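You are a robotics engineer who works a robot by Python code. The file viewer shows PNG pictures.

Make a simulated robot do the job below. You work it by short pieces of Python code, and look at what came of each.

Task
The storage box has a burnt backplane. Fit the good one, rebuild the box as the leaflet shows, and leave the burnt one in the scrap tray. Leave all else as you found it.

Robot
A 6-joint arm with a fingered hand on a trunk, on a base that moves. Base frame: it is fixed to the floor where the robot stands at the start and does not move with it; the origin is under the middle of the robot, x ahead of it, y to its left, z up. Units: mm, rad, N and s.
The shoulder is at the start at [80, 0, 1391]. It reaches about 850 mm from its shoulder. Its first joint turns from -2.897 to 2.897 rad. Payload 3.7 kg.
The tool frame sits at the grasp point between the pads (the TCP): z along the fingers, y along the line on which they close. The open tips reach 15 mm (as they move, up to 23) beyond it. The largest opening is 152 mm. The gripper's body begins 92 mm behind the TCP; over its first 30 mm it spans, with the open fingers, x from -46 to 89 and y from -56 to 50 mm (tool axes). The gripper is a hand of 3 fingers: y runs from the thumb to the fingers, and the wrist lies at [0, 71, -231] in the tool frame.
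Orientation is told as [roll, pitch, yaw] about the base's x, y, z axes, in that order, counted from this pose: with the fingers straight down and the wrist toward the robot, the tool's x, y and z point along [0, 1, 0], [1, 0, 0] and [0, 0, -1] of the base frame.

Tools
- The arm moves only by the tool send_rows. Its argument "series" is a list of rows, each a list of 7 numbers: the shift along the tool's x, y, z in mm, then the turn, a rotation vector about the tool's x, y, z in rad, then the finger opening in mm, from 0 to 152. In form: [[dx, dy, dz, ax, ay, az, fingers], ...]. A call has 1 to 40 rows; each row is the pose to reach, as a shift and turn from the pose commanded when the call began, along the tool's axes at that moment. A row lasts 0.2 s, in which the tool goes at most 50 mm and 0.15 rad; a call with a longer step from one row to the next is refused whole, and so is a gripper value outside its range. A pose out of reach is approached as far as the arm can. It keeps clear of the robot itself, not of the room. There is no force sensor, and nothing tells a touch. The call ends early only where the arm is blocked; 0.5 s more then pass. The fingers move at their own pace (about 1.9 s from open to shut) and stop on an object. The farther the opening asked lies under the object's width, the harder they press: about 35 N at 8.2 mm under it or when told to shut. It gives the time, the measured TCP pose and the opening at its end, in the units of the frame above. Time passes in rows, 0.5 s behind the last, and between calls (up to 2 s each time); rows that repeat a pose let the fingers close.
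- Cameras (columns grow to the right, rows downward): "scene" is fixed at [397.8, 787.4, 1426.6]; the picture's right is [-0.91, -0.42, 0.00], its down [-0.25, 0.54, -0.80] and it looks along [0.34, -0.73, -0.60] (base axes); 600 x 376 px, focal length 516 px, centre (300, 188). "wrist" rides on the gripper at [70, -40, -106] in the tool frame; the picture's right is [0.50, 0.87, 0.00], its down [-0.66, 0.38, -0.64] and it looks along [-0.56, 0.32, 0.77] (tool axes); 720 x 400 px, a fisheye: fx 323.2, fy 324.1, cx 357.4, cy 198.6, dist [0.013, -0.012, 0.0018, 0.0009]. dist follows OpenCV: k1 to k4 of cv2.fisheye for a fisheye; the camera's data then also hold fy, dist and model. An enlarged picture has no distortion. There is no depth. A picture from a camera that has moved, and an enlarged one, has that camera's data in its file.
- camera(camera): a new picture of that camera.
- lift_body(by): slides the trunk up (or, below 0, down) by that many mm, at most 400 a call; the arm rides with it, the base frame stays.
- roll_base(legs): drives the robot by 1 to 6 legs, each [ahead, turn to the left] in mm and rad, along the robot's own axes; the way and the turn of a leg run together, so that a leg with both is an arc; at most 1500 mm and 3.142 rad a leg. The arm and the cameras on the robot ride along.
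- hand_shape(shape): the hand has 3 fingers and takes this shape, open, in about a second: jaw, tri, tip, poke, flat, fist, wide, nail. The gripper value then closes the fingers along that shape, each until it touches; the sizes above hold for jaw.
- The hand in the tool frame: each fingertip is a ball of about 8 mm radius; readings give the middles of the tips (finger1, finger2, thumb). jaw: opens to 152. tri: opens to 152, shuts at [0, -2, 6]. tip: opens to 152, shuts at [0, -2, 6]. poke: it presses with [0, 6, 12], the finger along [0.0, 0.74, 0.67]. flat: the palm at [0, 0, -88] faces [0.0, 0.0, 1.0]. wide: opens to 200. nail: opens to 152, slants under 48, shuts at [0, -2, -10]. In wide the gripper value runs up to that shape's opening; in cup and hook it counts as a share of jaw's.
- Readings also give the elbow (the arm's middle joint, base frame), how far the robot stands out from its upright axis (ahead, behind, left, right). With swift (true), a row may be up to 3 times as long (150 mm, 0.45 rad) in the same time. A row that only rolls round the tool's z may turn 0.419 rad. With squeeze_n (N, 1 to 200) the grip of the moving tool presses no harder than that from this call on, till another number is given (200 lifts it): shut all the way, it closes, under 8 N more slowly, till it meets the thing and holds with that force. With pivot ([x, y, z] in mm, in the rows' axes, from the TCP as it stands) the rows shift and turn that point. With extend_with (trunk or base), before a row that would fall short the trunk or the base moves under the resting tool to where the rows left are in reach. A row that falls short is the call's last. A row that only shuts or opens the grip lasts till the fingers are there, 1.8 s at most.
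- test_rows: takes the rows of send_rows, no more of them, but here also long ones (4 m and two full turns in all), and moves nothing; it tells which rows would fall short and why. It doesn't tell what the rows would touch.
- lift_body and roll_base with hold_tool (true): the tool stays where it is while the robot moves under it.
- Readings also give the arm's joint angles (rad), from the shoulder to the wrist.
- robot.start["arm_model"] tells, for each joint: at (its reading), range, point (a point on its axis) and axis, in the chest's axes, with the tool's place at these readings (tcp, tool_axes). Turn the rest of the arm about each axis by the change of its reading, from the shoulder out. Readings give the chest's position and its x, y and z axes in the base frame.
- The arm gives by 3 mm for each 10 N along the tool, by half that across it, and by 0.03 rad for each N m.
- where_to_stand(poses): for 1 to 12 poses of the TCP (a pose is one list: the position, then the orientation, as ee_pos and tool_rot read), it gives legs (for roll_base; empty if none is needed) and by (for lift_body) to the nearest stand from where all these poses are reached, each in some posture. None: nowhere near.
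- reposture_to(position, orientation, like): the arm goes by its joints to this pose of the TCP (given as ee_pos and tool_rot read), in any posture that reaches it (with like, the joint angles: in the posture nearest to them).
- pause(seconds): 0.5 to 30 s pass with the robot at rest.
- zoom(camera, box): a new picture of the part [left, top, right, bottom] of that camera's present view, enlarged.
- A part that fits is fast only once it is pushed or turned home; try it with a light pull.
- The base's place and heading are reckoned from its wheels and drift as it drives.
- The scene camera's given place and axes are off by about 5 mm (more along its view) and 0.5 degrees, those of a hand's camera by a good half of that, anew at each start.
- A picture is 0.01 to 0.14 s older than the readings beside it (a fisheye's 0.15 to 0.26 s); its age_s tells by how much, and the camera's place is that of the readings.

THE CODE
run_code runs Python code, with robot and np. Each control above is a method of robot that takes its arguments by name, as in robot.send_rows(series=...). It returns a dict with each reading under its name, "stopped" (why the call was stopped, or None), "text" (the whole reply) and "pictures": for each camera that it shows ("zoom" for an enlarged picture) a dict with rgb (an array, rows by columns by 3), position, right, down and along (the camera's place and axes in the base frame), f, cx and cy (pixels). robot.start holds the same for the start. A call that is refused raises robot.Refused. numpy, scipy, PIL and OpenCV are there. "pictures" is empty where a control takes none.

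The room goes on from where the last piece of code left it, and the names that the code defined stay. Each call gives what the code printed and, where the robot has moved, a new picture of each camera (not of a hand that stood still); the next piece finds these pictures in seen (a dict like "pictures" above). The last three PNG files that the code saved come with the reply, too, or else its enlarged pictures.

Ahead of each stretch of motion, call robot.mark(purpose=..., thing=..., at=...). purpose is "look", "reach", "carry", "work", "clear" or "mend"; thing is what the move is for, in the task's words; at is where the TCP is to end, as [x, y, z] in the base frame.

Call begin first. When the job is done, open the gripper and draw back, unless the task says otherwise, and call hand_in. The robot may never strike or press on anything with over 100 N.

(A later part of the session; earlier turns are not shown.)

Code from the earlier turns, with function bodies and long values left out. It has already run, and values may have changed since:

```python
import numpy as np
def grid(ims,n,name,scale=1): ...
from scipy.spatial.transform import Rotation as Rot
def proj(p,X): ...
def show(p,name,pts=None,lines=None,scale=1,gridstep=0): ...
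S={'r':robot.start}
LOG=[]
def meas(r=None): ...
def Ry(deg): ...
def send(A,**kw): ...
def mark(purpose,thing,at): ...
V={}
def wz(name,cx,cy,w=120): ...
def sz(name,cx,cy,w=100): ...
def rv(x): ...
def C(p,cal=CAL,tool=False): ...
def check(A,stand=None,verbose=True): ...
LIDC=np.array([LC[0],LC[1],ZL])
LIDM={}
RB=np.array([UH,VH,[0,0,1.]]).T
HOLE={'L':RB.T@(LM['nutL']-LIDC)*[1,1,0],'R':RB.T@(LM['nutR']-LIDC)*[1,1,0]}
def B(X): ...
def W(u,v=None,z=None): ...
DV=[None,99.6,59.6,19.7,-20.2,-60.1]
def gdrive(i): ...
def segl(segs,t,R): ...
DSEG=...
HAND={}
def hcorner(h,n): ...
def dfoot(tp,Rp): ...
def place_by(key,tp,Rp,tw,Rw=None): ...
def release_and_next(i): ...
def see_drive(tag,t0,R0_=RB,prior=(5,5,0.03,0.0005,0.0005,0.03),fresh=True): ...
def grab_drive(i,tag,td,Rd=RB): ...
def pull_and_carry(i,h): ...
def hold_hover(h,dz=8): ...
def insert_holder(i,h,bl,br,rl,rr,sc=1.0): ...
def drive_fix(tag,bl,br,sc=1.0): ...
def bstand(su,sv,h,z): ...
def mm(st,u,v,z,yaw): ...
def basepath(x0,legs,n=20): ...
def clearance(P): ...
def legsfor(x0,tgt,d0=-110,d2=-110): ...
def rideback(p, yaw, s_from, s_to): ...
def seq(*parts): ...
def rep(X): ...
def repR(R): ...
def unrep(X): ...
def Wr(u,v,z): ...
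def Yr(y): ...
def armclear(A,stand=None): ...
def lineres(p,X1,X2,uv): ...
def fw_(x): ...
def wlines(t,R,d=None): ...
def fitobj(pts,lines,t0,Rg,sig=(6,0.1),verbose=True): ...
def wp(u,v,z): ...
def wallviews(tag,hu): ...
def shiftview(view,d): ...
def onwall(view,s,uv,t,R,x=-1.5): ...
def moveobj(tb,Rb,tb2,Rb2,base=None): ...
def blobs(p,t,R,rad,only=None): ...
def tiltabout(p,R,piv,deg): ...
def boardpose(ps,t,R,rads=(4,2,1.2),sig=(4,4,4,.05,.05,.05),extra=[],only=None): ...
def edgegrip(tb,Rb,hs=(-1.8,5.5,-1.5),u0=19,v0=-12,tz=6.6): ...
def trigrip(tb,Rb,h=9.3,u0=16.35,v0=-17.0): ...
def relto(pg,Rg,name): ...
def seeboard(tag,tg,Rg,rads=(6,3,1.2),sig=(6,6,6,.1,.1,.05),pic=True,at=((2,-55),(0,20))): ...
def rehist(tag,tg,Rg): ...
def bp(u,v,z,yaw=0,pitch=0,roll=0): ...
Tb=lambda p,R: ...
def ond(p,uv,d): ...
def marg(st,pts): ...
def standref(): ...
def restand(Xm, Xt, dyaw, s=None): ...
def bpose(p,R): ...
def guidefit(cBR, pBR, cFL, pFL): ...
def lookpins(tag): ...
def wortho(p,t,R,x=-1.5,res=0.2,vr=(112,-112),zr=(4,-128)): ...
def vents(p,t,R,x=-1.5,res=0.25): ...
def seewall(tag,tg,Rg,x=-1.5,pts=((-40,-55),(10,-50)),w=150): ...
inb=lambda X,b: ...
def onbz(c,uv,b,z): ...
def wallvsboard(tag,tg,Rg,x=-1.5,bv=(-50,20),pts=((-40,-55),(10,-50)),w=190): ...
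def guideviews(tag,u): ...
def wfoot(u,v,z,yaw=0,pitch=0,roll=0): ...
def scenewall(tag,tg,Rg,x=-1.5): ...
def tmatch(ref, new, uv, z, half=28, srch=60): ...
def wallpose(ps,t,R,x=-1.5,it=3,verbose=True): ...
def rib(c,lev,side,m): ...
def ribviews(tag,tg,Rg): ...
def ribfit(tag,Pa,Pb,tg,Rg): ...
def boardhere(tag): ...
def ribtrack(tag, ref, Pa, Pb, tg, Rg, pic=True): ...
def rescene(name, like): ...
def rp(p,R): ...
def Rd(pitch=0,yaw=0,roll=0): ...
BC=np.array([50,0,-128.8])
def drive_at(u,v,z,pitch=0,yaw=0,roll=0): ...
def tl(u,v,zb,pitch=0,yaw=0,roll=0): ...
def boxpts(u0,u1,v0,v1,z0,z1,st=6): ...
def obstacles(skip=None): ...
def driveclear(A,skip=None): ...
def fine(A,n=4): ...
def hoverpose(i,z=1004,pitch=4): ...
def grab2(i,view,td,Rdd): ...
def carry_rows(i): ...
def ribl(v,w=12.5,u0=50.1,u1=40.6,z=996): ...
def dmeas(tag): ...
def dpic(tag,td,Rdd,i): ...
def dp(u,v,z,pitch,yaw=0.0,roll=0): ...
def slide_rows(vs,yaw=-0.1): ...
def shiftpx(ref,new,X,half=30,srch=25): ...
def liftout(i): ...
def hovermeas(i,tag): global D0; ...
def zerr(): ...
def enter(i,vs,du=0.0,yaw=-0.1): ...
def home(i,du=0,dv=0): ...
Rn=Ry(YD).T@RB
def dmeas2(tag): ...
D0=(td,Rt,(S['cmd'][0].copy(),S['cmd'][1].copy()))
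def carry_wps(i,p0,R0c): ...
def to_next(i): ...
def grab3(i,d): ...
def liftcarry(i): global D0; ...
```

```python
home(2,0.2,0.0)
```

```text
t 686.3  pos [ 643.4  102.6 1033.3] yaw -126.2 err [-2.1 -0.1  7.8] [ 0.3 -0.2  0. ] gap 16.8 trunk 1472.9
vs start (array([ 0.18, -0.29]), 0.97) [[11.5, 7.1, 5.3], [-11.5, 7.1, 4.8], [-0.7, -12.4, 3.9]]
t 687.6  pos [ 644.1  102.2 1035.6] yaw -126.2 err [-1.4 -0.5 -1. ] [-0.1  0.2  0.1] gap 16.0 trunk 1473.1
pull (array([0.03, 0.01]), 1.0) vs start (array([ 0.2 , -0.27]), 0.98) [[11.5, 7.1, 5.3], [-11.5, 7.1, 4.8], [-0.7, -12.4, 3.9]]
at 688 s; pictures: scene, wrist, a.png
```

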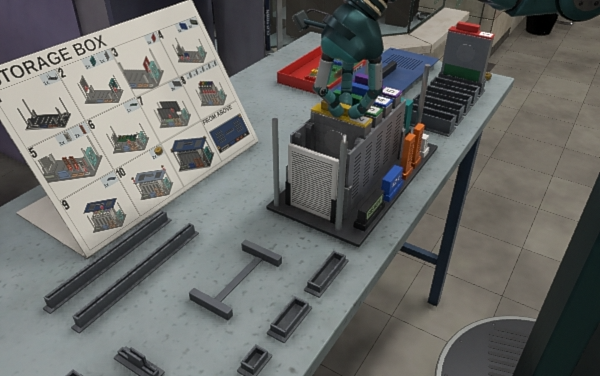

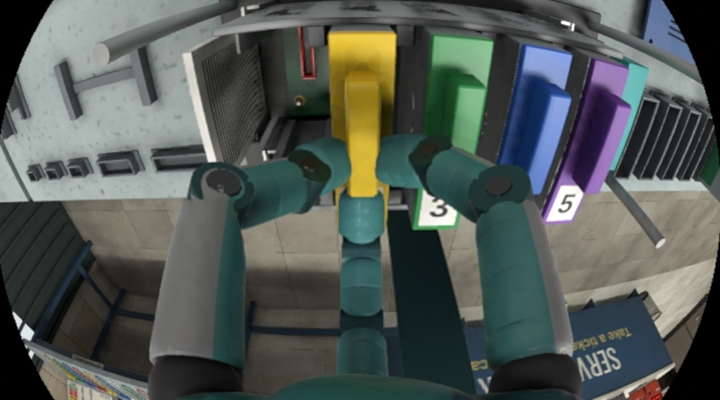

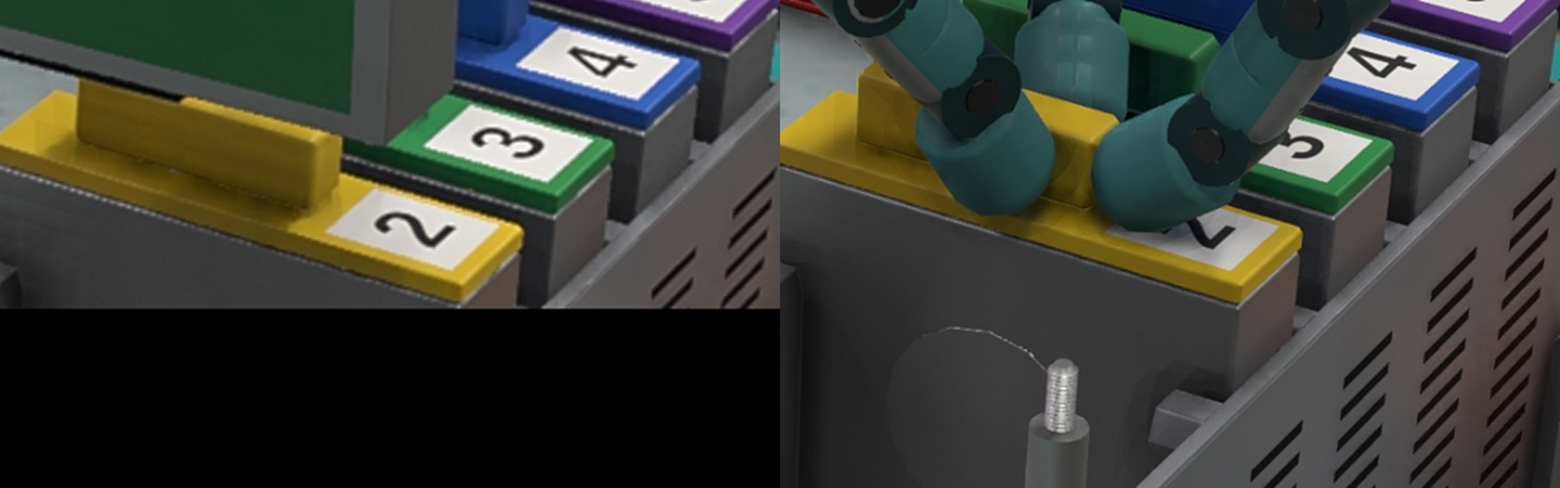

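```python
INBOX=[5,4,3,2];INHOLD={1:5}
t1,R1=to_next(1)
```

```text
rows 20 min margin 0.03 at 16 max joint step 0.10
t 689.9  pos [ 645.5   76.1 1072.2] yaw -126.2 err [-0.   0.2  3.5] [ 0.  -0.1  0.3] gap 23.6 trunk 1473.3
t 693.5  pos [ 543.2 -432.2 1029.6] yaw -125.6 err [-0.8 -1.3  0.6] [-0.2 -0.  -0.1] gap 23.6 trunk 1473.3
drive [ -48.85 -480.63 1004.06] [-0.    0.01  0.17] (0.31, 54, 66) tcp in drive [-8.1  -0.6  25.57] err [-0.62 -1.4   0.6 ]
at 694 s; pictures: scene, wrist, a.png
```

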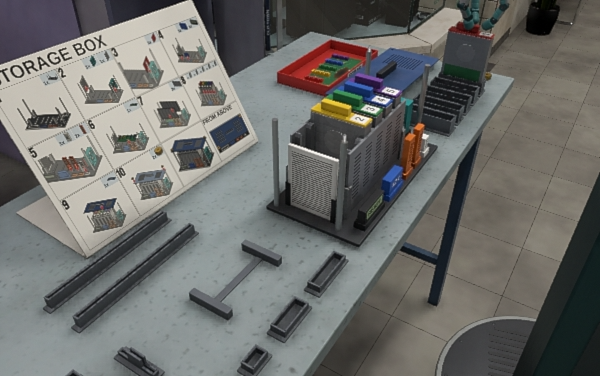

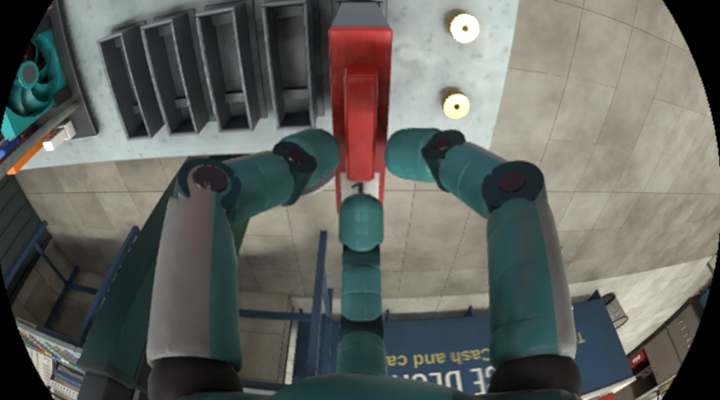

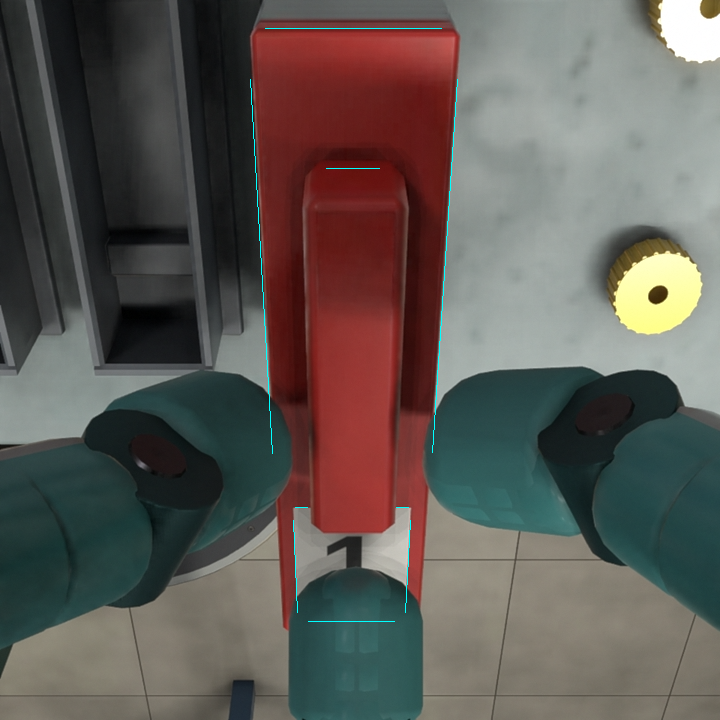

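```python
wz('wn1x',456,104,70);wz('wn2x',464,30,70)
print(grab3(1,[2.5,0.3,-10.4]))
```

```text
t 695.6  pos [ 544.5 -431.1 1021. ] yaw -125.6 err [-2.  -0.3  2.4] [-0.   0.2 -0. ] gap 15.2 trunk 1472.7
in hand [  7.53  -0.03 -15.5 ] [-0.25 -0.78  0.17] (0.23, 119, 126)
back edge [   2.7 -481.1  876.7] front edge [ -97.3 -481.5  875.5] cap [ -48.8 -480.6 1004.9] [-0.29 -0.66  0.19]
[[11.8, 7.3, 4.7], [-13.0, 6.6, 4.8], [0.6, -13.1, 5.4]] [13.9, 14.6, 13.1]
True
at 696 s; pictures: scene, wrist, a.png
```

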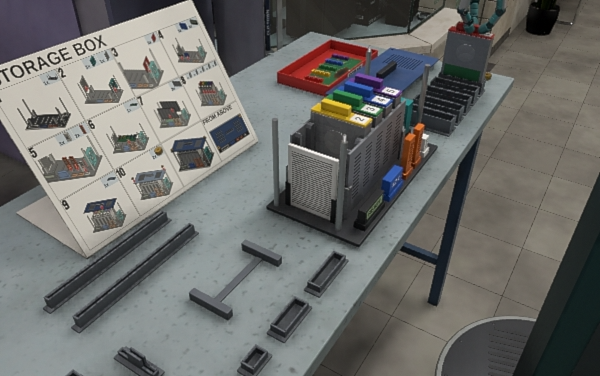

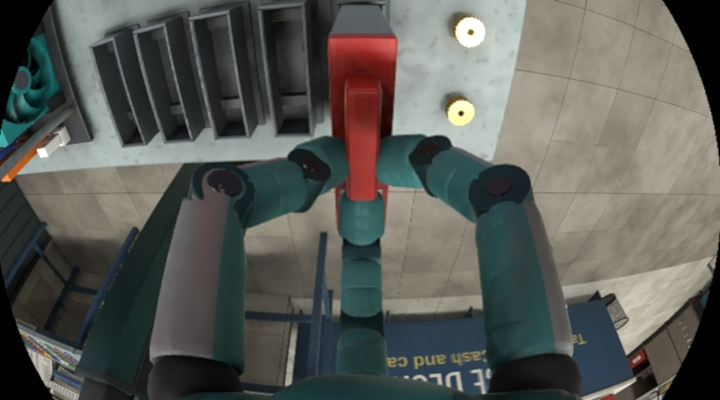

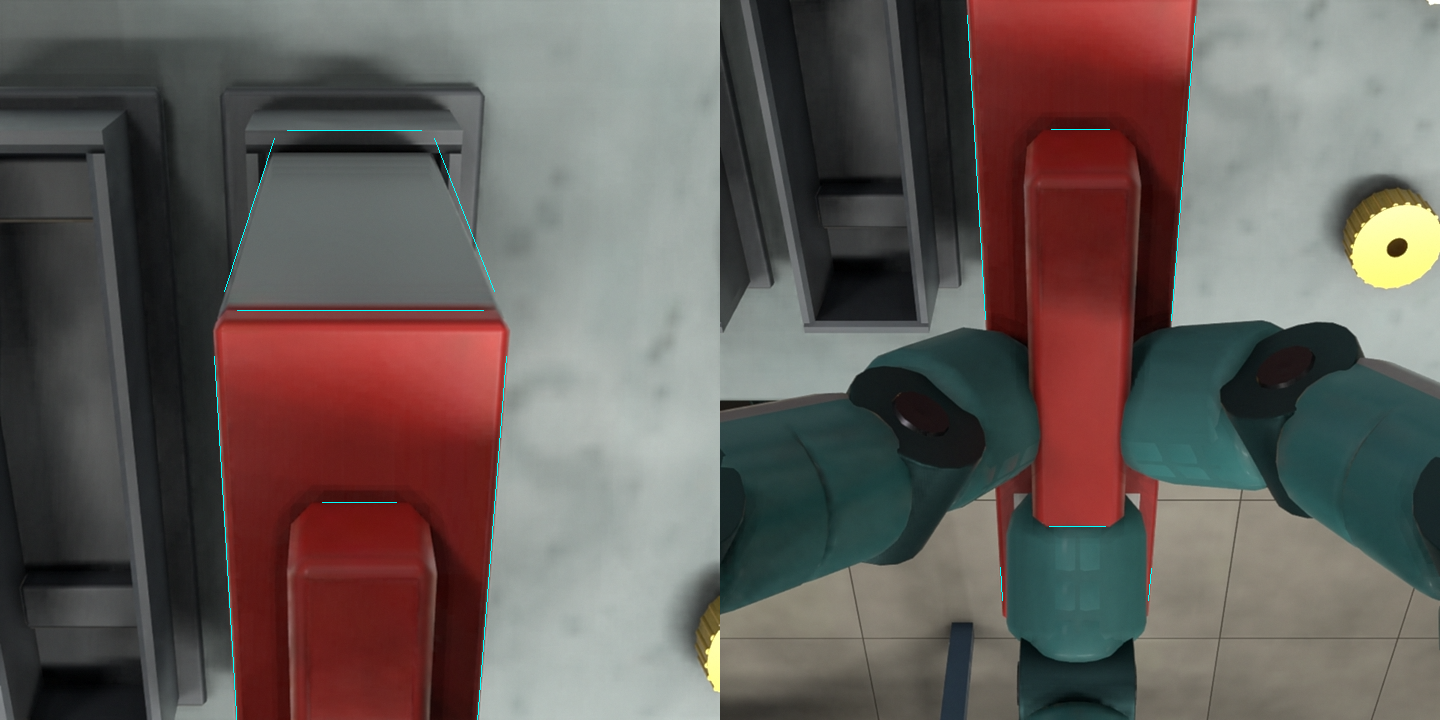

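```python
print(liftcarry(1))
```

```text
rows 5 min margin 0.02 at 4 max joint step 0.02
t 697.1  pos [ 549.9 -430.6 1057.2] yaw -125.6 err [-0.6  0.6  0.6] [-0.1  0.1 -0. ] gap 14.3 trunk 1473.6
in hand [  7.71  -0.35 -16.3 ] [-0.67  1.22 -0.24] (0.33, 116, 128)
back edge [   3.7 -481.8  911. ] front edge [ -96.3 -481.4  913.3] cap [ -43.3 -480.  1040.9] [-0.72  1.32 -0.24]
[[11.8, 7.3, 4.7], [-13.0, 6.6, 4.8], [0.6, -13.1, 5.4]]
rows 25 min margin 0.04 at 0 max joint step 0.11
{'postBR': (11.6, 43), 'wf': (15.0, 96), 'wb': (2.2, 96), 'b5': (25.6, 58), 'b4': (24.3, 63), 'b3': (23.2, 67), 'b2': (12.5, 78)}
t 703.3  pos [ 655.7  139.6 1154.6] yaw -125.4 err [-1.7 -1.   1. ] [ 0.1 -0.1 -0.1] gap 13.9 trunk 1474.3
in hand [  8.71  -0.5  -16.31] [-1.66 -0.03 -0.3 ] (0.4, 122, 129)
back edge [  51.3   96.  1007.2] front edge [ -48.6   96.3 1011.7] cap [   7.2   98.2 1138.1] [-0.9   2.6  -0.14]
[[11.8, 7.3, 4.7], [-11.4, 7.3, 6.5], [0.6, -13.1, 5.4]]
True
at 703 s; pictures: scene, wrist, b.png, a.png
```

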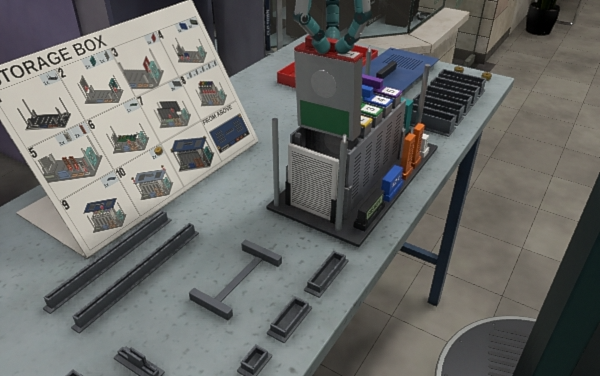

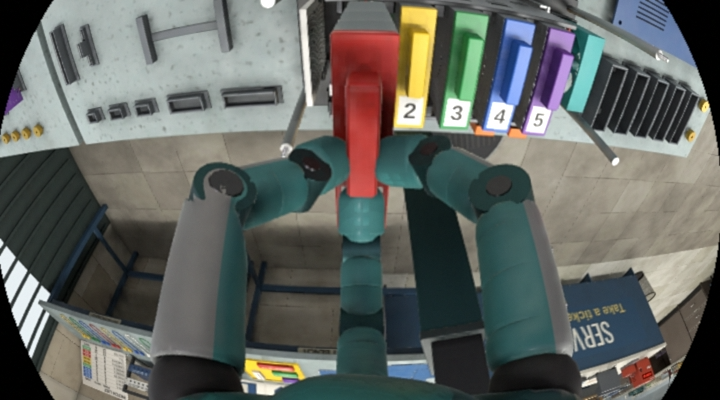

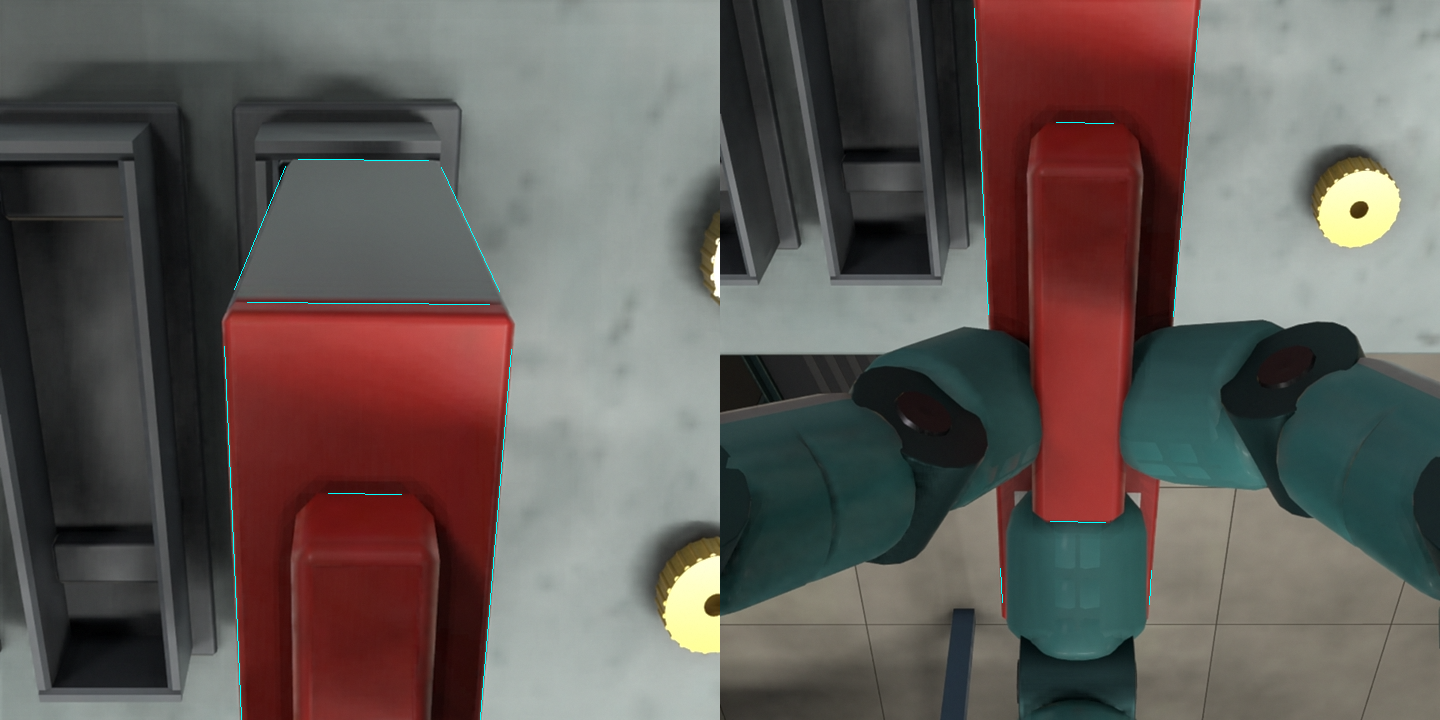

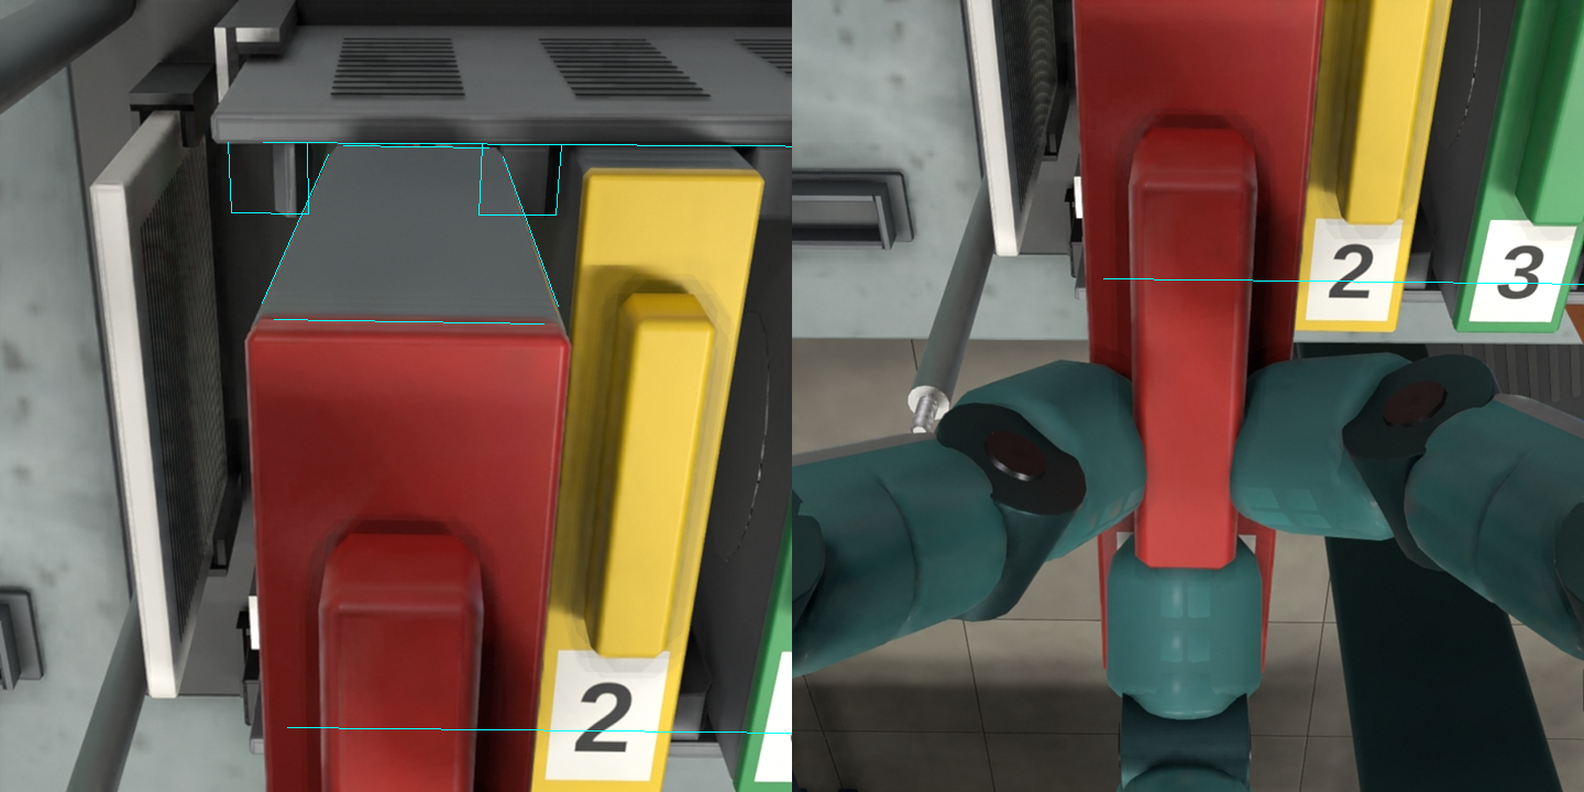

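```python
send([(*dp(u,v,z,pt,-0.1),8) for u,v,z,pt in((49.6,97.9,1005,3.6),(48.2,99.6,1001.5,4.7),(48.2,99.7,1001.1,4.7))])
td,Rdd=dmeas2('ws1');D0=(td,Rdd,(S['cmd'][0].copy(),S['cmd'][1].copy()));dpic('ws1',td,Rdd,1)
```

```text
t 704.4  pos [ 658.6  141.  1152.4] yaw -125.4 err [-1.2 -0.7  3.1] [-0.1 -0.3 -0.1] gap 13.9 trunk 1474.3
in hand [  8.75  -0.51 -16.35] [-1.53 -0.34 -0.33] (0.38, 110, 129)
back edge [  49.5  100.3 1003.1] front edge [ -50.2  100.6 1010.5] cap [   9.1  100.5 1135.3] [-0.    4.23 -0.15]
at 704 s; pictures: scene, wrist, a.png
```

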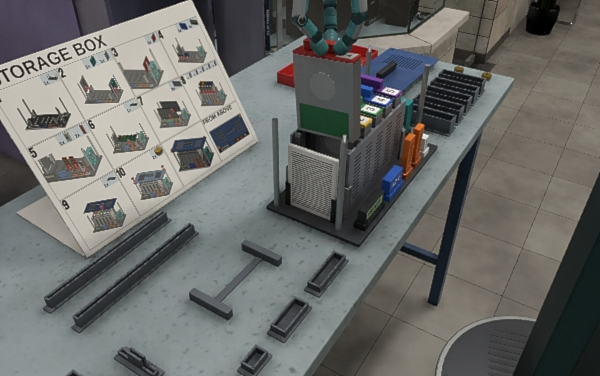

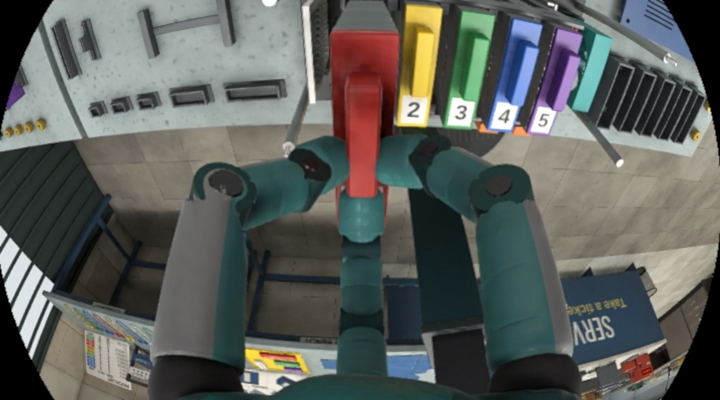

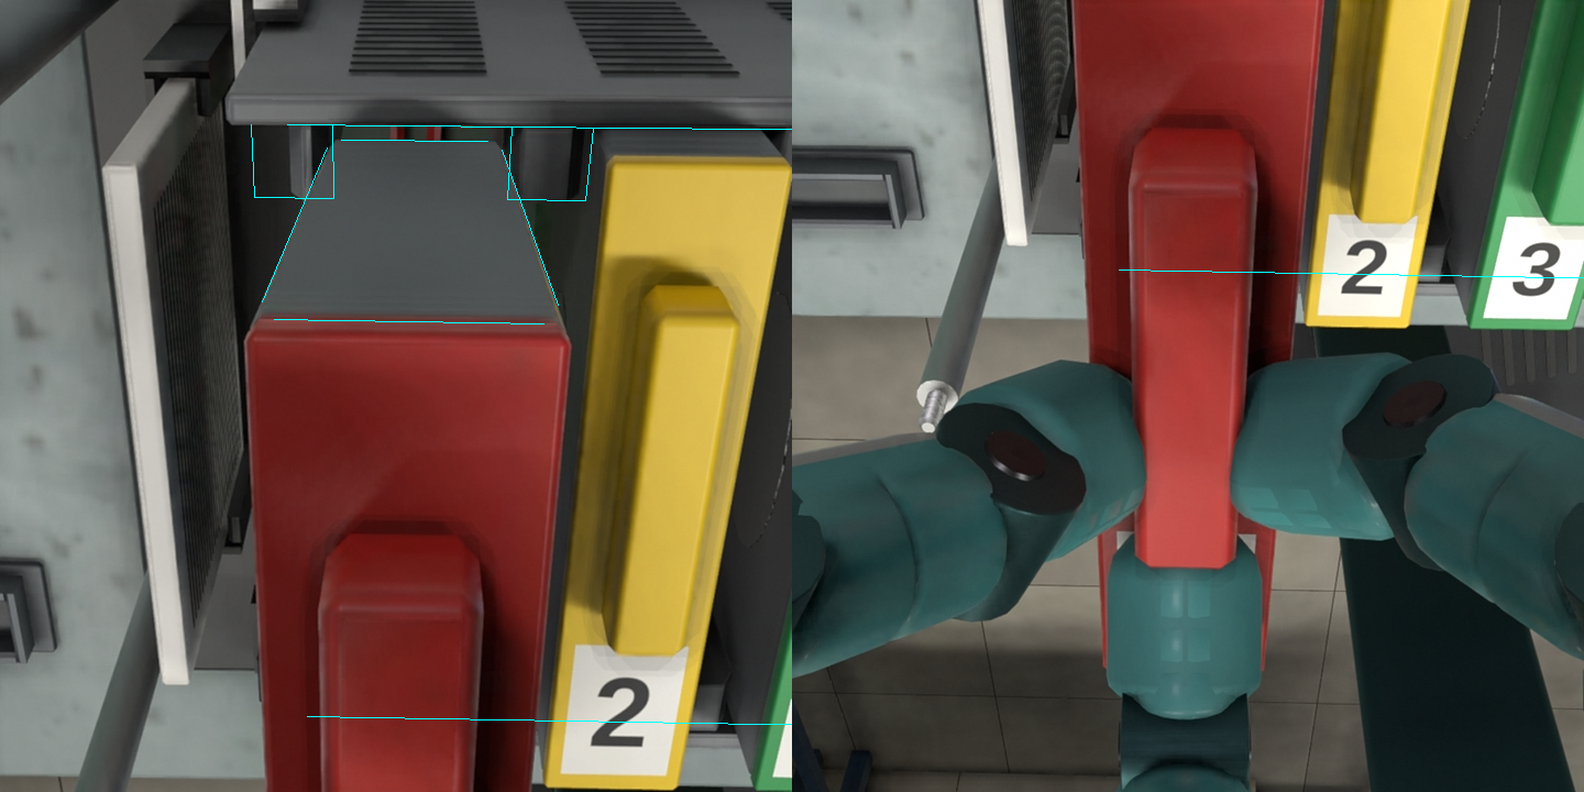

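```python
def enter1(i,vs,yaw=-0.1):
    h0=HAND['drive']
    R_=[(*dp(u,vs,z,pt,yaw),8) for u,z,pt in((48.2,998.5,4.8),(48.2,994,5),(49.6,992,5),(51.5,991.3,5),(51.9,988,5),(51.8,984,4.7),(51.8,983.6,4.7))]
    assert check(R_);send(R_)
    td,Rdd=dmeas2('wt%d'%i);dh=np.degrees(Rot.from_matrix(h0[1].T@HAND['drive'][1]).magnitude())
    if zerr()>4.2 or dh>1.8 or B(td+Rdd@BC)[2]>986:
        print('CAUGHT?',zerr(),dh);dpic('wt%d'%i,td,Rdd,i);return False
    R_=[(*dp(u,vs,z,pt,yaw),8) for u,z,pt in((51.4,978,4),(50.9,969,2.8),(50.4,956,1.5),(50.1,940,0.4),(49.9,923,0),(49.9,910,0),(49.9,905,0),(49.9,904.6,0))]
    assert check(R_);send(R_)
    td,Rdd=dmeas2('wu%d'%i);dpic('wu%d'%i,td,Rdd,i);print(S['r']['fingertips']);return True
enter1(1,100.4)
```

```text
rows 7 min margin 0.22 at 0 max joint step 0.01
t 706.3  pos [ 661.5  141.8 1132.5] yaw -125.5 err [-1.8  0.4  2.3] [-0.   0.2 -0.2] gap 13.4 trunk 1474.3
in hand [  8.99  -0.61 -16.25] [-1.19 -1.24 -0.32] (0.42, 107, 123)
back edge [ 52.2 101.6 983. ] front edge [-47.5 101.9 990.3] cap [  11.8  100.8 1115.1] [ 0.4   4.2  -0.19]
rows 8 min margin 0.24 at 0 max joint step 0.05
t 708.4  pos [ 648.   143.  1047.1] yaw -125.1 err [-1.6  0.3  0.1] [0.2 0.1 0.2] gap 14.1 trunk 1474.3
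in hand [  9.05  -0.62 -15.97] [-1.73 -1.08 -0.39] (0.39, 116, 121)
back edge [ 50.7 101.4 902.6] front edge [-49.3 101.2 902. ] cap [  -0.1  101.3 1031.1] [ 0.01 -0.35  0.11]
[[11.8, 7.3, 4.7], [-11.4, 7.3, 6.5], [0.6, -13.1, 5.4]]
at 708 s; pictures: scene, wrist, a.png
```

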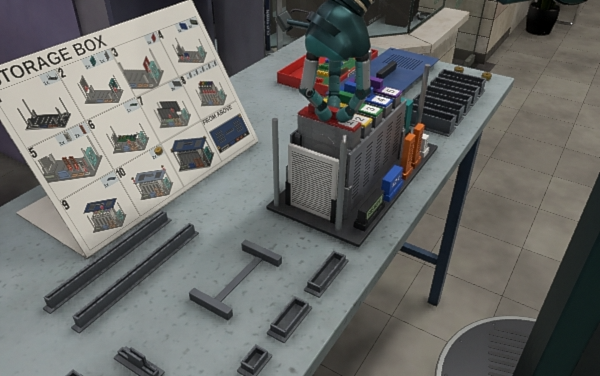

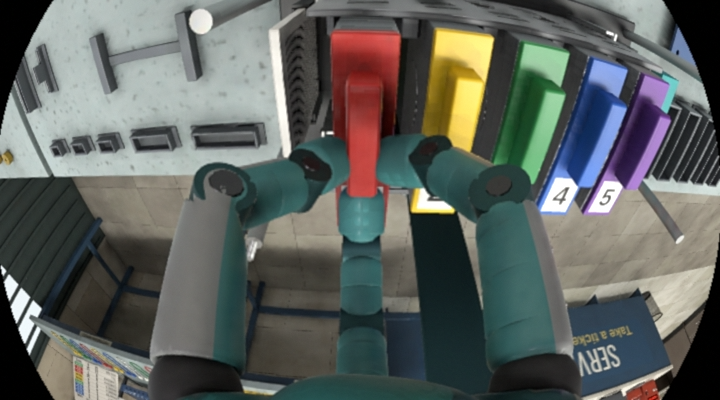

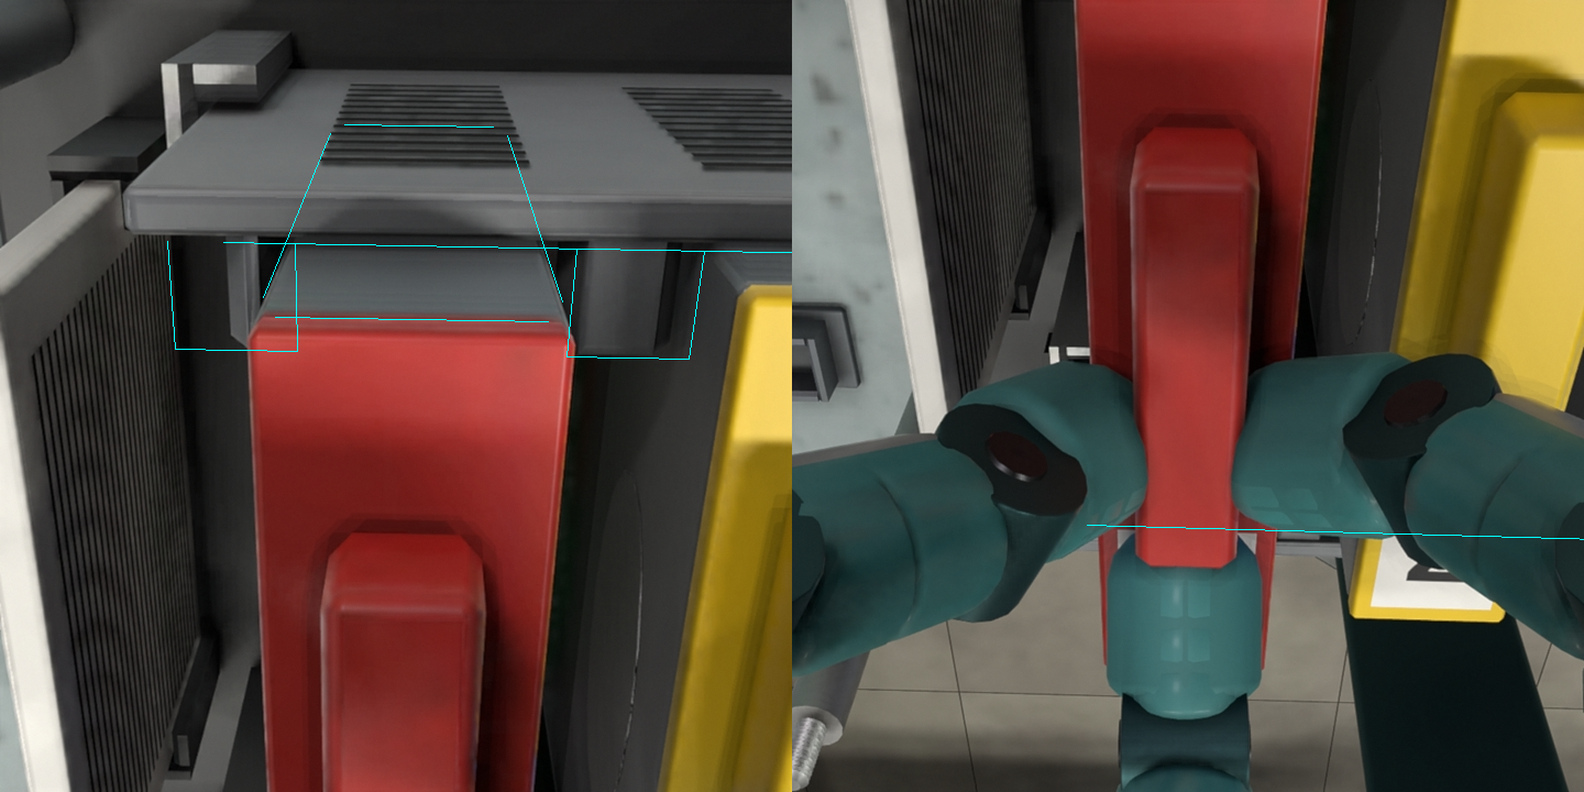

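```python
def home(i,du=0,dv=0,ref='s33'):
    p0,R0c=S['cmd'][0].copy(),S['cmd'][1].copy();p0=p0+repR(RB)@[du,dv,0]
    X=W(-47,DV[i]+5,1015);cx,cy=proj(C('s113'),W(-30,DV[i],1015))
    mark('work','drive %d'%i,[p0[0],p0[1],1033])
    zs=[p0[2]-3,p0[2]-6.3,p0[2]-9.6,1034,1031,1028,1025.8,1025.5]
    send([(np.r_[p0[:2],z],R0c,8) for z in zs])
    sz('sx%d'%i,cx,cy,90);print(S['r']['fingertips'])
    if meas()[0][2]>1035.6: print('NOT HOME');return False
    send([(np.r_[p0[:2],z],R0c,8) for z in (1030,1034,1036.3,1036.6)])
    sz('sy%d'%i,cx,cy,90);print('pull',shiftpx('sx%d'%i,'sy%d'%i,X,half=22),S['r']['fingertips'])
    for r in ('s21','s25','s26','s27'):
        try: print(r,shiftpx(r,'sy%d'%i,X,half=22))
        except Exception as e: print(r,'n/a')
    grid([rescene('s25','sy%d'%i),V['sy%d'%i]['rgb'],rescene('s21','sy%d'%i),rescene('s26','sy%d'%i)],2,'a.png',1.2);return True
home(1,0.6,0.0)
```

```text
t 710.5  pos [ 647.9  141.8 1033.5] yaw -125.1 err [-2.3 -0.9  8. ] [ 0.2 -0.2  0.1] gap 14.6 trunk 1473.4
[[11.3, 7.2, 3.8], [-11.6, 7.4, 5.1], [0.6, -13.1, 5.4]]
t 711.8  pos [ 647.5  141.2 1035.8] yaw -125.0 err [-2.7 -1.5 -0.8] [-0.1  0.2  0.2] gap 13.6 trunk 1473.5
pull (array([-0.04,  0.07]), 1.0) [[11.8, 6.4, 5.0], [-10.9, 6.6, 6.0], [0.6, -13.1, 5.4]]
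s21 (array([ 0.27, -0.27]), 0.67)
s25 (array([ 0.08, -0.08]), 0.99)
s26 (array([ 0.11, -0.05]), 0.91)
s27 (array([ 0.08, -0.05]), 0.88)
at 712 s; pictures: scene, wrist, a.png
```

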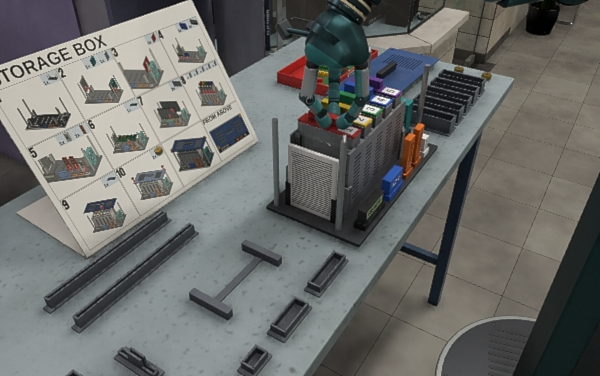

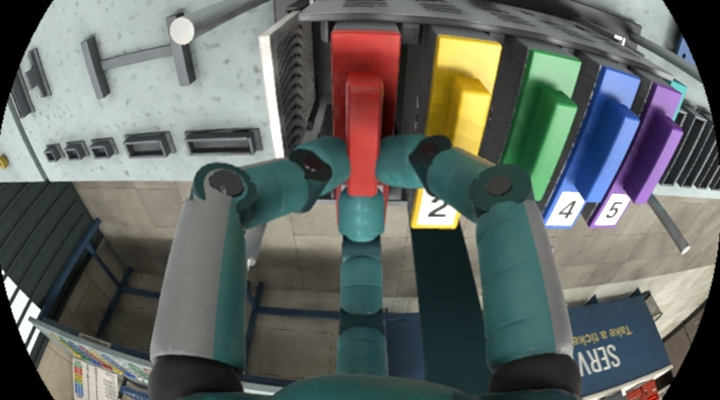

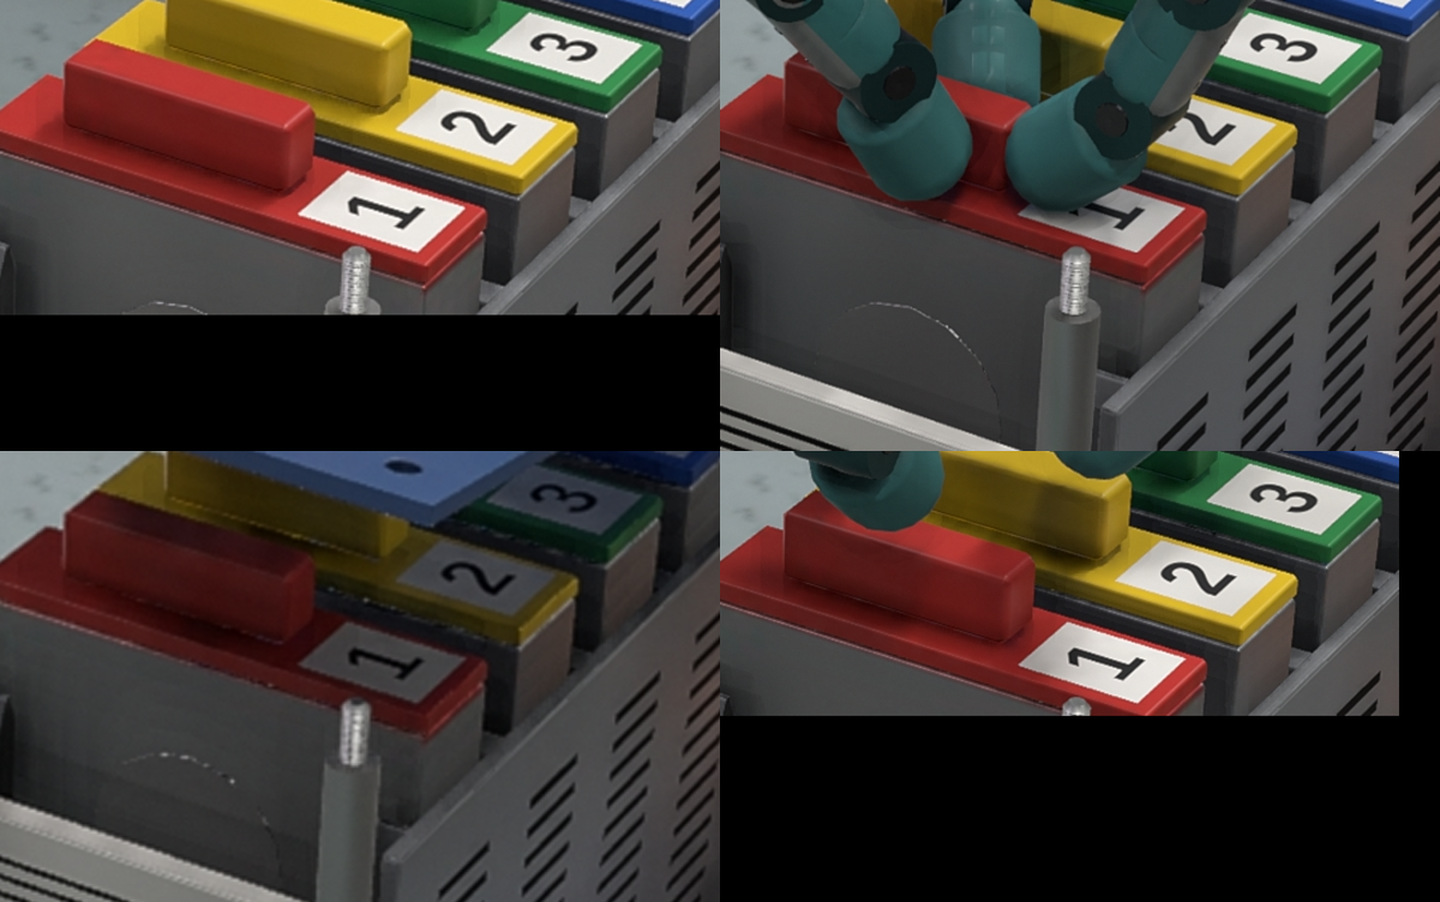

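```python
INBOX=[5,4,3,2,1];INHOLD={}
print(LIDM);print(HOLE);print(LIDC);print({k:v for k,v in HAND.items() if k!='drive'})
for e in LOG:
    if 195<e[0]<256: print(e[0],B(e[1]).round(1),np.degrees(Rot.from_matrix(e[2]@Ry(0).T).as_euler('xyz')).round(1),'meas',B(e[3]).round(1),e[5])
print([(k,V[k]['t'],V[k]['stand'],round(V[k]['chest'][3]),round(V[k]['f'])) for k in V if 195<V[k]['t']<256])
```

```text
{'L0': array([-41.51, 134.97,   0.  ]), 'L1': array([-34.03, 134.97,   0.  ]), 'L2': array([-26.55, 134.97,   0.  ]), 'L3': array([-19.07, 134.97,   0.  ]), 'L4': array([-11.59, 134.97,   0.  ]), 'L5': array([ -4.11, 134.97,   0.  ]), 'L6': array([  3.37, 134.97,   0.  ]), 'L7': array([ 10.85, 134.97,   0.  ]), 'L8': array([ 18.33, 134.97,   0.  ]), 'L9': array([ 25.81, 134.97,   0.  ]), 'L10': array([ 33.29, 134.97,   0.  ]), 'L11': array([ 40.77, 134.97,   0.  ]), 'R0': array([-41.36,  65.23,   0.  ]), 'R1': array([-33.88,  65.23,   0.  ]), 'R2': array([-26.4 ,  65.23,   0.  ]), 'R3': array([-18.92,  65.23,   0.  ]), 'R4': array([-11.44,  65.23,   0.  ]), 'R5': array([-3.96, 65.23,  0.  ]), 'R6': array([ 3.52, 65.23,  0.  ]), 'R7': array([11.  , 65.23,  0.  ]), 'R8': array([18.48, 65.23,  0.  ]), 'R9': array([25.96, 65.23,  0.  ]), 'R10': array([33.44, 65.23,  0.  ]), 'R11': array([40.92, 65.23,  0.  ]), 'M0': array([-40.99, -65.07,   0.  ]), 'M1': array([-33.51, -65.07,   0.  ]), 'M2': array([-26.03, -65.07,   0.  ]), 'M3': array([-18.55, -65.07,   0.  ]), 'M4': array([-11.07, -65.07,   0.  ]), 'M5': array([ -3.59, -65.07,   0.  ]), 'M6': array([  3.89, -65.07,   0.  ]), 'M7': array([ 11.37, -65.07,   0.  ]), 'M8': array([ 18.85, -65.07,   0.  ]), 'M9': array([ 26.33, -65.07,   0.  ]), 'M10': array([ 33.81, -65.07,   0.  ]), 'M11': array([ 41.29, -65.07,   0.  ]), 'Q0':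 array([ -40.81, -135.  ,    0.  ]), 'Q1': array([ -33.33, -135.  ,    0.  ]), 'Q2': array([ -25.85, -135.  ,    0.  ]), 'Q3': array([ -18.37, -135.  ,    0.  ]), 'Q4': array([ -10.89, -135.  ,    0.  ]), 'Q5': array([  -3.41, -135.  ,    0.  ]), 'Q6': array([   4.07, -135.  ,    0.  ]), 'Q7': array([  11.55, -135.  ,    0.  ]), 'Q8': array([  19.03, -135.  ,    0.  ]), 'Q9': array([  26.51, -135.  ,    0.  ]), 'Q10': array([  33.99, -135.  ,    0.  ]), 'Q11': array([  41.47, -135.  ,    0.  ])}
{'L': array([-60.27, 161.88,   0.  ]), 'R': array([  60.27, -161.88,    0.  ])}
[ 641.23   31.85 1042.3 ]
{}
200.0 [  57.8 -161.5 1061.1] [ -0.1   0.2 -59.2] meas [  59.5 -162.  1063.2] [-1.393, 0.939, 0.0, 0.726, 0.651, -1.981, 1.211]
205.5 [  57.4 -161.9 1061.8] [ -0.2   0.2 -59. ] meas [  59.5 -162.  1063.4] [-1.395, 0.934, 0.0, 0.735, 0.653, -1.986, 1.211]
210.6 [  58.5 -161.7 1061.5] [ -0.1   0.3 -59. ] meas [  59.5 -162.  1065.1] [-1.395, 0.939, 0.0, 0.73, 0.653, -1.986, 1.213]
215.9 [  59.  -161.3 1063.5] [  0.2  -0.2 -59. ] meas [  59.5 -162.  1065.4] [-1.395, 0.935, 0.0, 0.75, 0.653, -1.991, 1.216]
220.4 [ -17.  -565.6  941.1] [   0.2    0.  -159.9] meas [ -17.2 -567.1  942.6] [-0.578, 0.62, 0.0, 0.915, 0.661, -1.279, 1.871]
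221.7 [ -16.5 -565.1  884.9] [   0.2    0.  -159.9] meas [ -17.2 -567.1  886.6] [-0.579, 0.62, 0.0, 0.904, 0.663, -1.272, 1.864]
223.8 [ -17.2 -564.6  876.2] [   0.2    0.  -159.9] meas [ -17.2 -567.1  877.3] [-0.578, 0.628, 0.0, 0.852, 0.672, -1.237, 1.834]
228.1 [   4.1    0.2 1091. ] [   0.1    0.2 -126.3] meas [   4.3    0.4 1091.8] [-1.763, 0.714, 0.0, 1.527, 0.349, -1.618, 2.712]
230.4 [   4.8   -0.9 1060.7] [  -0.1    0.1 -126.3] meas [   4.1    0.  1060.8] [-1.761, 0.674, 0.0, 1.484, 0.349, -1.541, 2.683]
233.0 [   8.4   -4.8 1089.2] [  -0.1    0.1 -126.3] meas [   4.1    0.  1092.8] [-1.752, 0.714, 0.0, 1.524, 0.354, -1.621, 2.702]
234.5 [   9.2   -6.4 1089.5] [   0.1    0.1 -126.4] meas [   8.9   -5.5 1090. ] [-1.744, 0.721, 0.0, 1.511, 0.36, -1.616, 2.695]
238.2 [ 130.6 -412.8 1063.5] [  -0.2   -4.4 -125. ] meas [ 129.3 -412.1 1062.2] [-0.97, 1.096, 0.0, 0.62, 0.609, -1.578, 1.815]
240.6 [ 127.5 -412.7  919. ] [  -0.1   -4.4 -125. ] meas [ 129.3 -412.1  917.2] [-0.972, 1.093, 0.0, 0.628, 0.607, -1.581, 1.819]
242.0 [ 129.7 -411.2  901.4] [  -0.1   -4.2 -125. ] meas [ 130.2 -411.9  898.7] [-0.972, 1.108, 0.0, 0.524, 0.611, -1.508, 1.77]
243.2 [ 128.1 -411.4  899.3] [  -0.2   -4.4 -125. ] meas [ 130.2 -411.9  898.7] [-0.974, 1.117, 0.0, 0.503, 0.609, -1.497, 1.761]
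246.0 [ 128.4 -412.  1096.7] [  -0.2   -4.4 -125. ] meas [ 130.2 -411.9 1096.7] [-0.974, 1.114, 0.0, 0.522, 0.609, -1.513, 1.772]
253.8 [   3.2   94.7 1090.6] [  0.1  -0.1 143.9] meas [   4.    94.5 1090. ] [-2.084, 1.012, 0.0, 0.705, -0.672, -1.531, -1.852]
254.8 [   3.    94.4 1066.3] [  0.   -0.2 143.8] meas [   4.    94.5 1065. ] [-2.084, 1.011, 0.0, 0.698, -0.672, -1.525, -1.845]
[('tmp', 215.9, 1, 1474, 3869), ('w17', 215.9, 1, 1474, 1403), ('w18', 221.7, 1, 1422, 1088), ('w18n', 221.7, 1, 1422, 2686), ('w18r', 221.7, 1, 1422, 897), ('w18full', 221.7, 1, 1422, 323), ('w19', 228.1, 1, 1421, 819), ('s19', 228.1, 1, 1421, 3444), ('w19L', 228.1, 1, 1421, 1138), ('w19R', 228.1, 1, 1421, 1054), ('w19s', 228.1, 1, 1421, 1675), ('s19b', 228.1, 1, 1421, 3099), ('s19s', 228.1, 1, 1421, 7748), ('w20', 230.4, 1, 1421, 819), ('s20', 230.4, 1, 1421, 3444), ('s21', 233.0, 1, 1421, 1549), ('w21', 233.0, 1, 1421, 1108), ('s21b', 233.0, 1, 1421, 4427), ('w21L', 233.0, 1, 1421, 882), ('w21R', 233.0, 1, 1421, 1002), ('w21s', 233.0, 1, 1421, 1711), ('s21L', 233.0, 1, 1421, 3099), ('s21R', 233.0, 1, 1421, 3444), ('w21full', 233.0, 1, 1421, 323), ('w22L', 234.5, 1, 1421, 882), ('w22R', 234.5, 1, 1421, 1002), ('w22s', 234.5, 1, 1421, 1711), ('w22full', 234.5, 1, 1421, 323), ('w23L', 240.6, 1, 1276, 882), ('w23R', 240.6, 1, 1276, 1002), ('w24L', 242.0, 1, 1276, 882), ('w24R', 242.0, 1, 1276, 1002), ('w25L', 246.0, 1, 1469, 1336), ('w25R', 246.0, 1, 1469, 1416), ('w25full', 246.0, 1, 1469, 323), ('s25', 246.0, 1, 1469, 2583), ('w25d', 246.0, 1, 1469, 916), ('w25e', 246.0, 1, 1469, 1098), ('w25h', 246.0, 1, 1469, 1317), ('w26', 254.8, 1, 1448, 1096), ('s26', 254.8, 1, 1448, 3099), ('w26a', 254.8, 1, 1448, 1591), ('w26b', 254.8, 1, 1448, 2373)]
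at 712 s; pictures: none, as the robot has not moved
```

```python
grid([V['w21full'],V['w22full'],V['w25full'],V['w18full']],2,'a.png',1.1)
grid([V['w19'],V['w20'],V['w22L'],V['w22R'],V['w22s'],V['w24L']],3,'b.png',0.75)
grid([V['s19'],V['s20'],V['s21'],V['s21L']],2,'c.png',1.2)
```

```text
at 712 s; pictures: a.png, b.png, c.png
```

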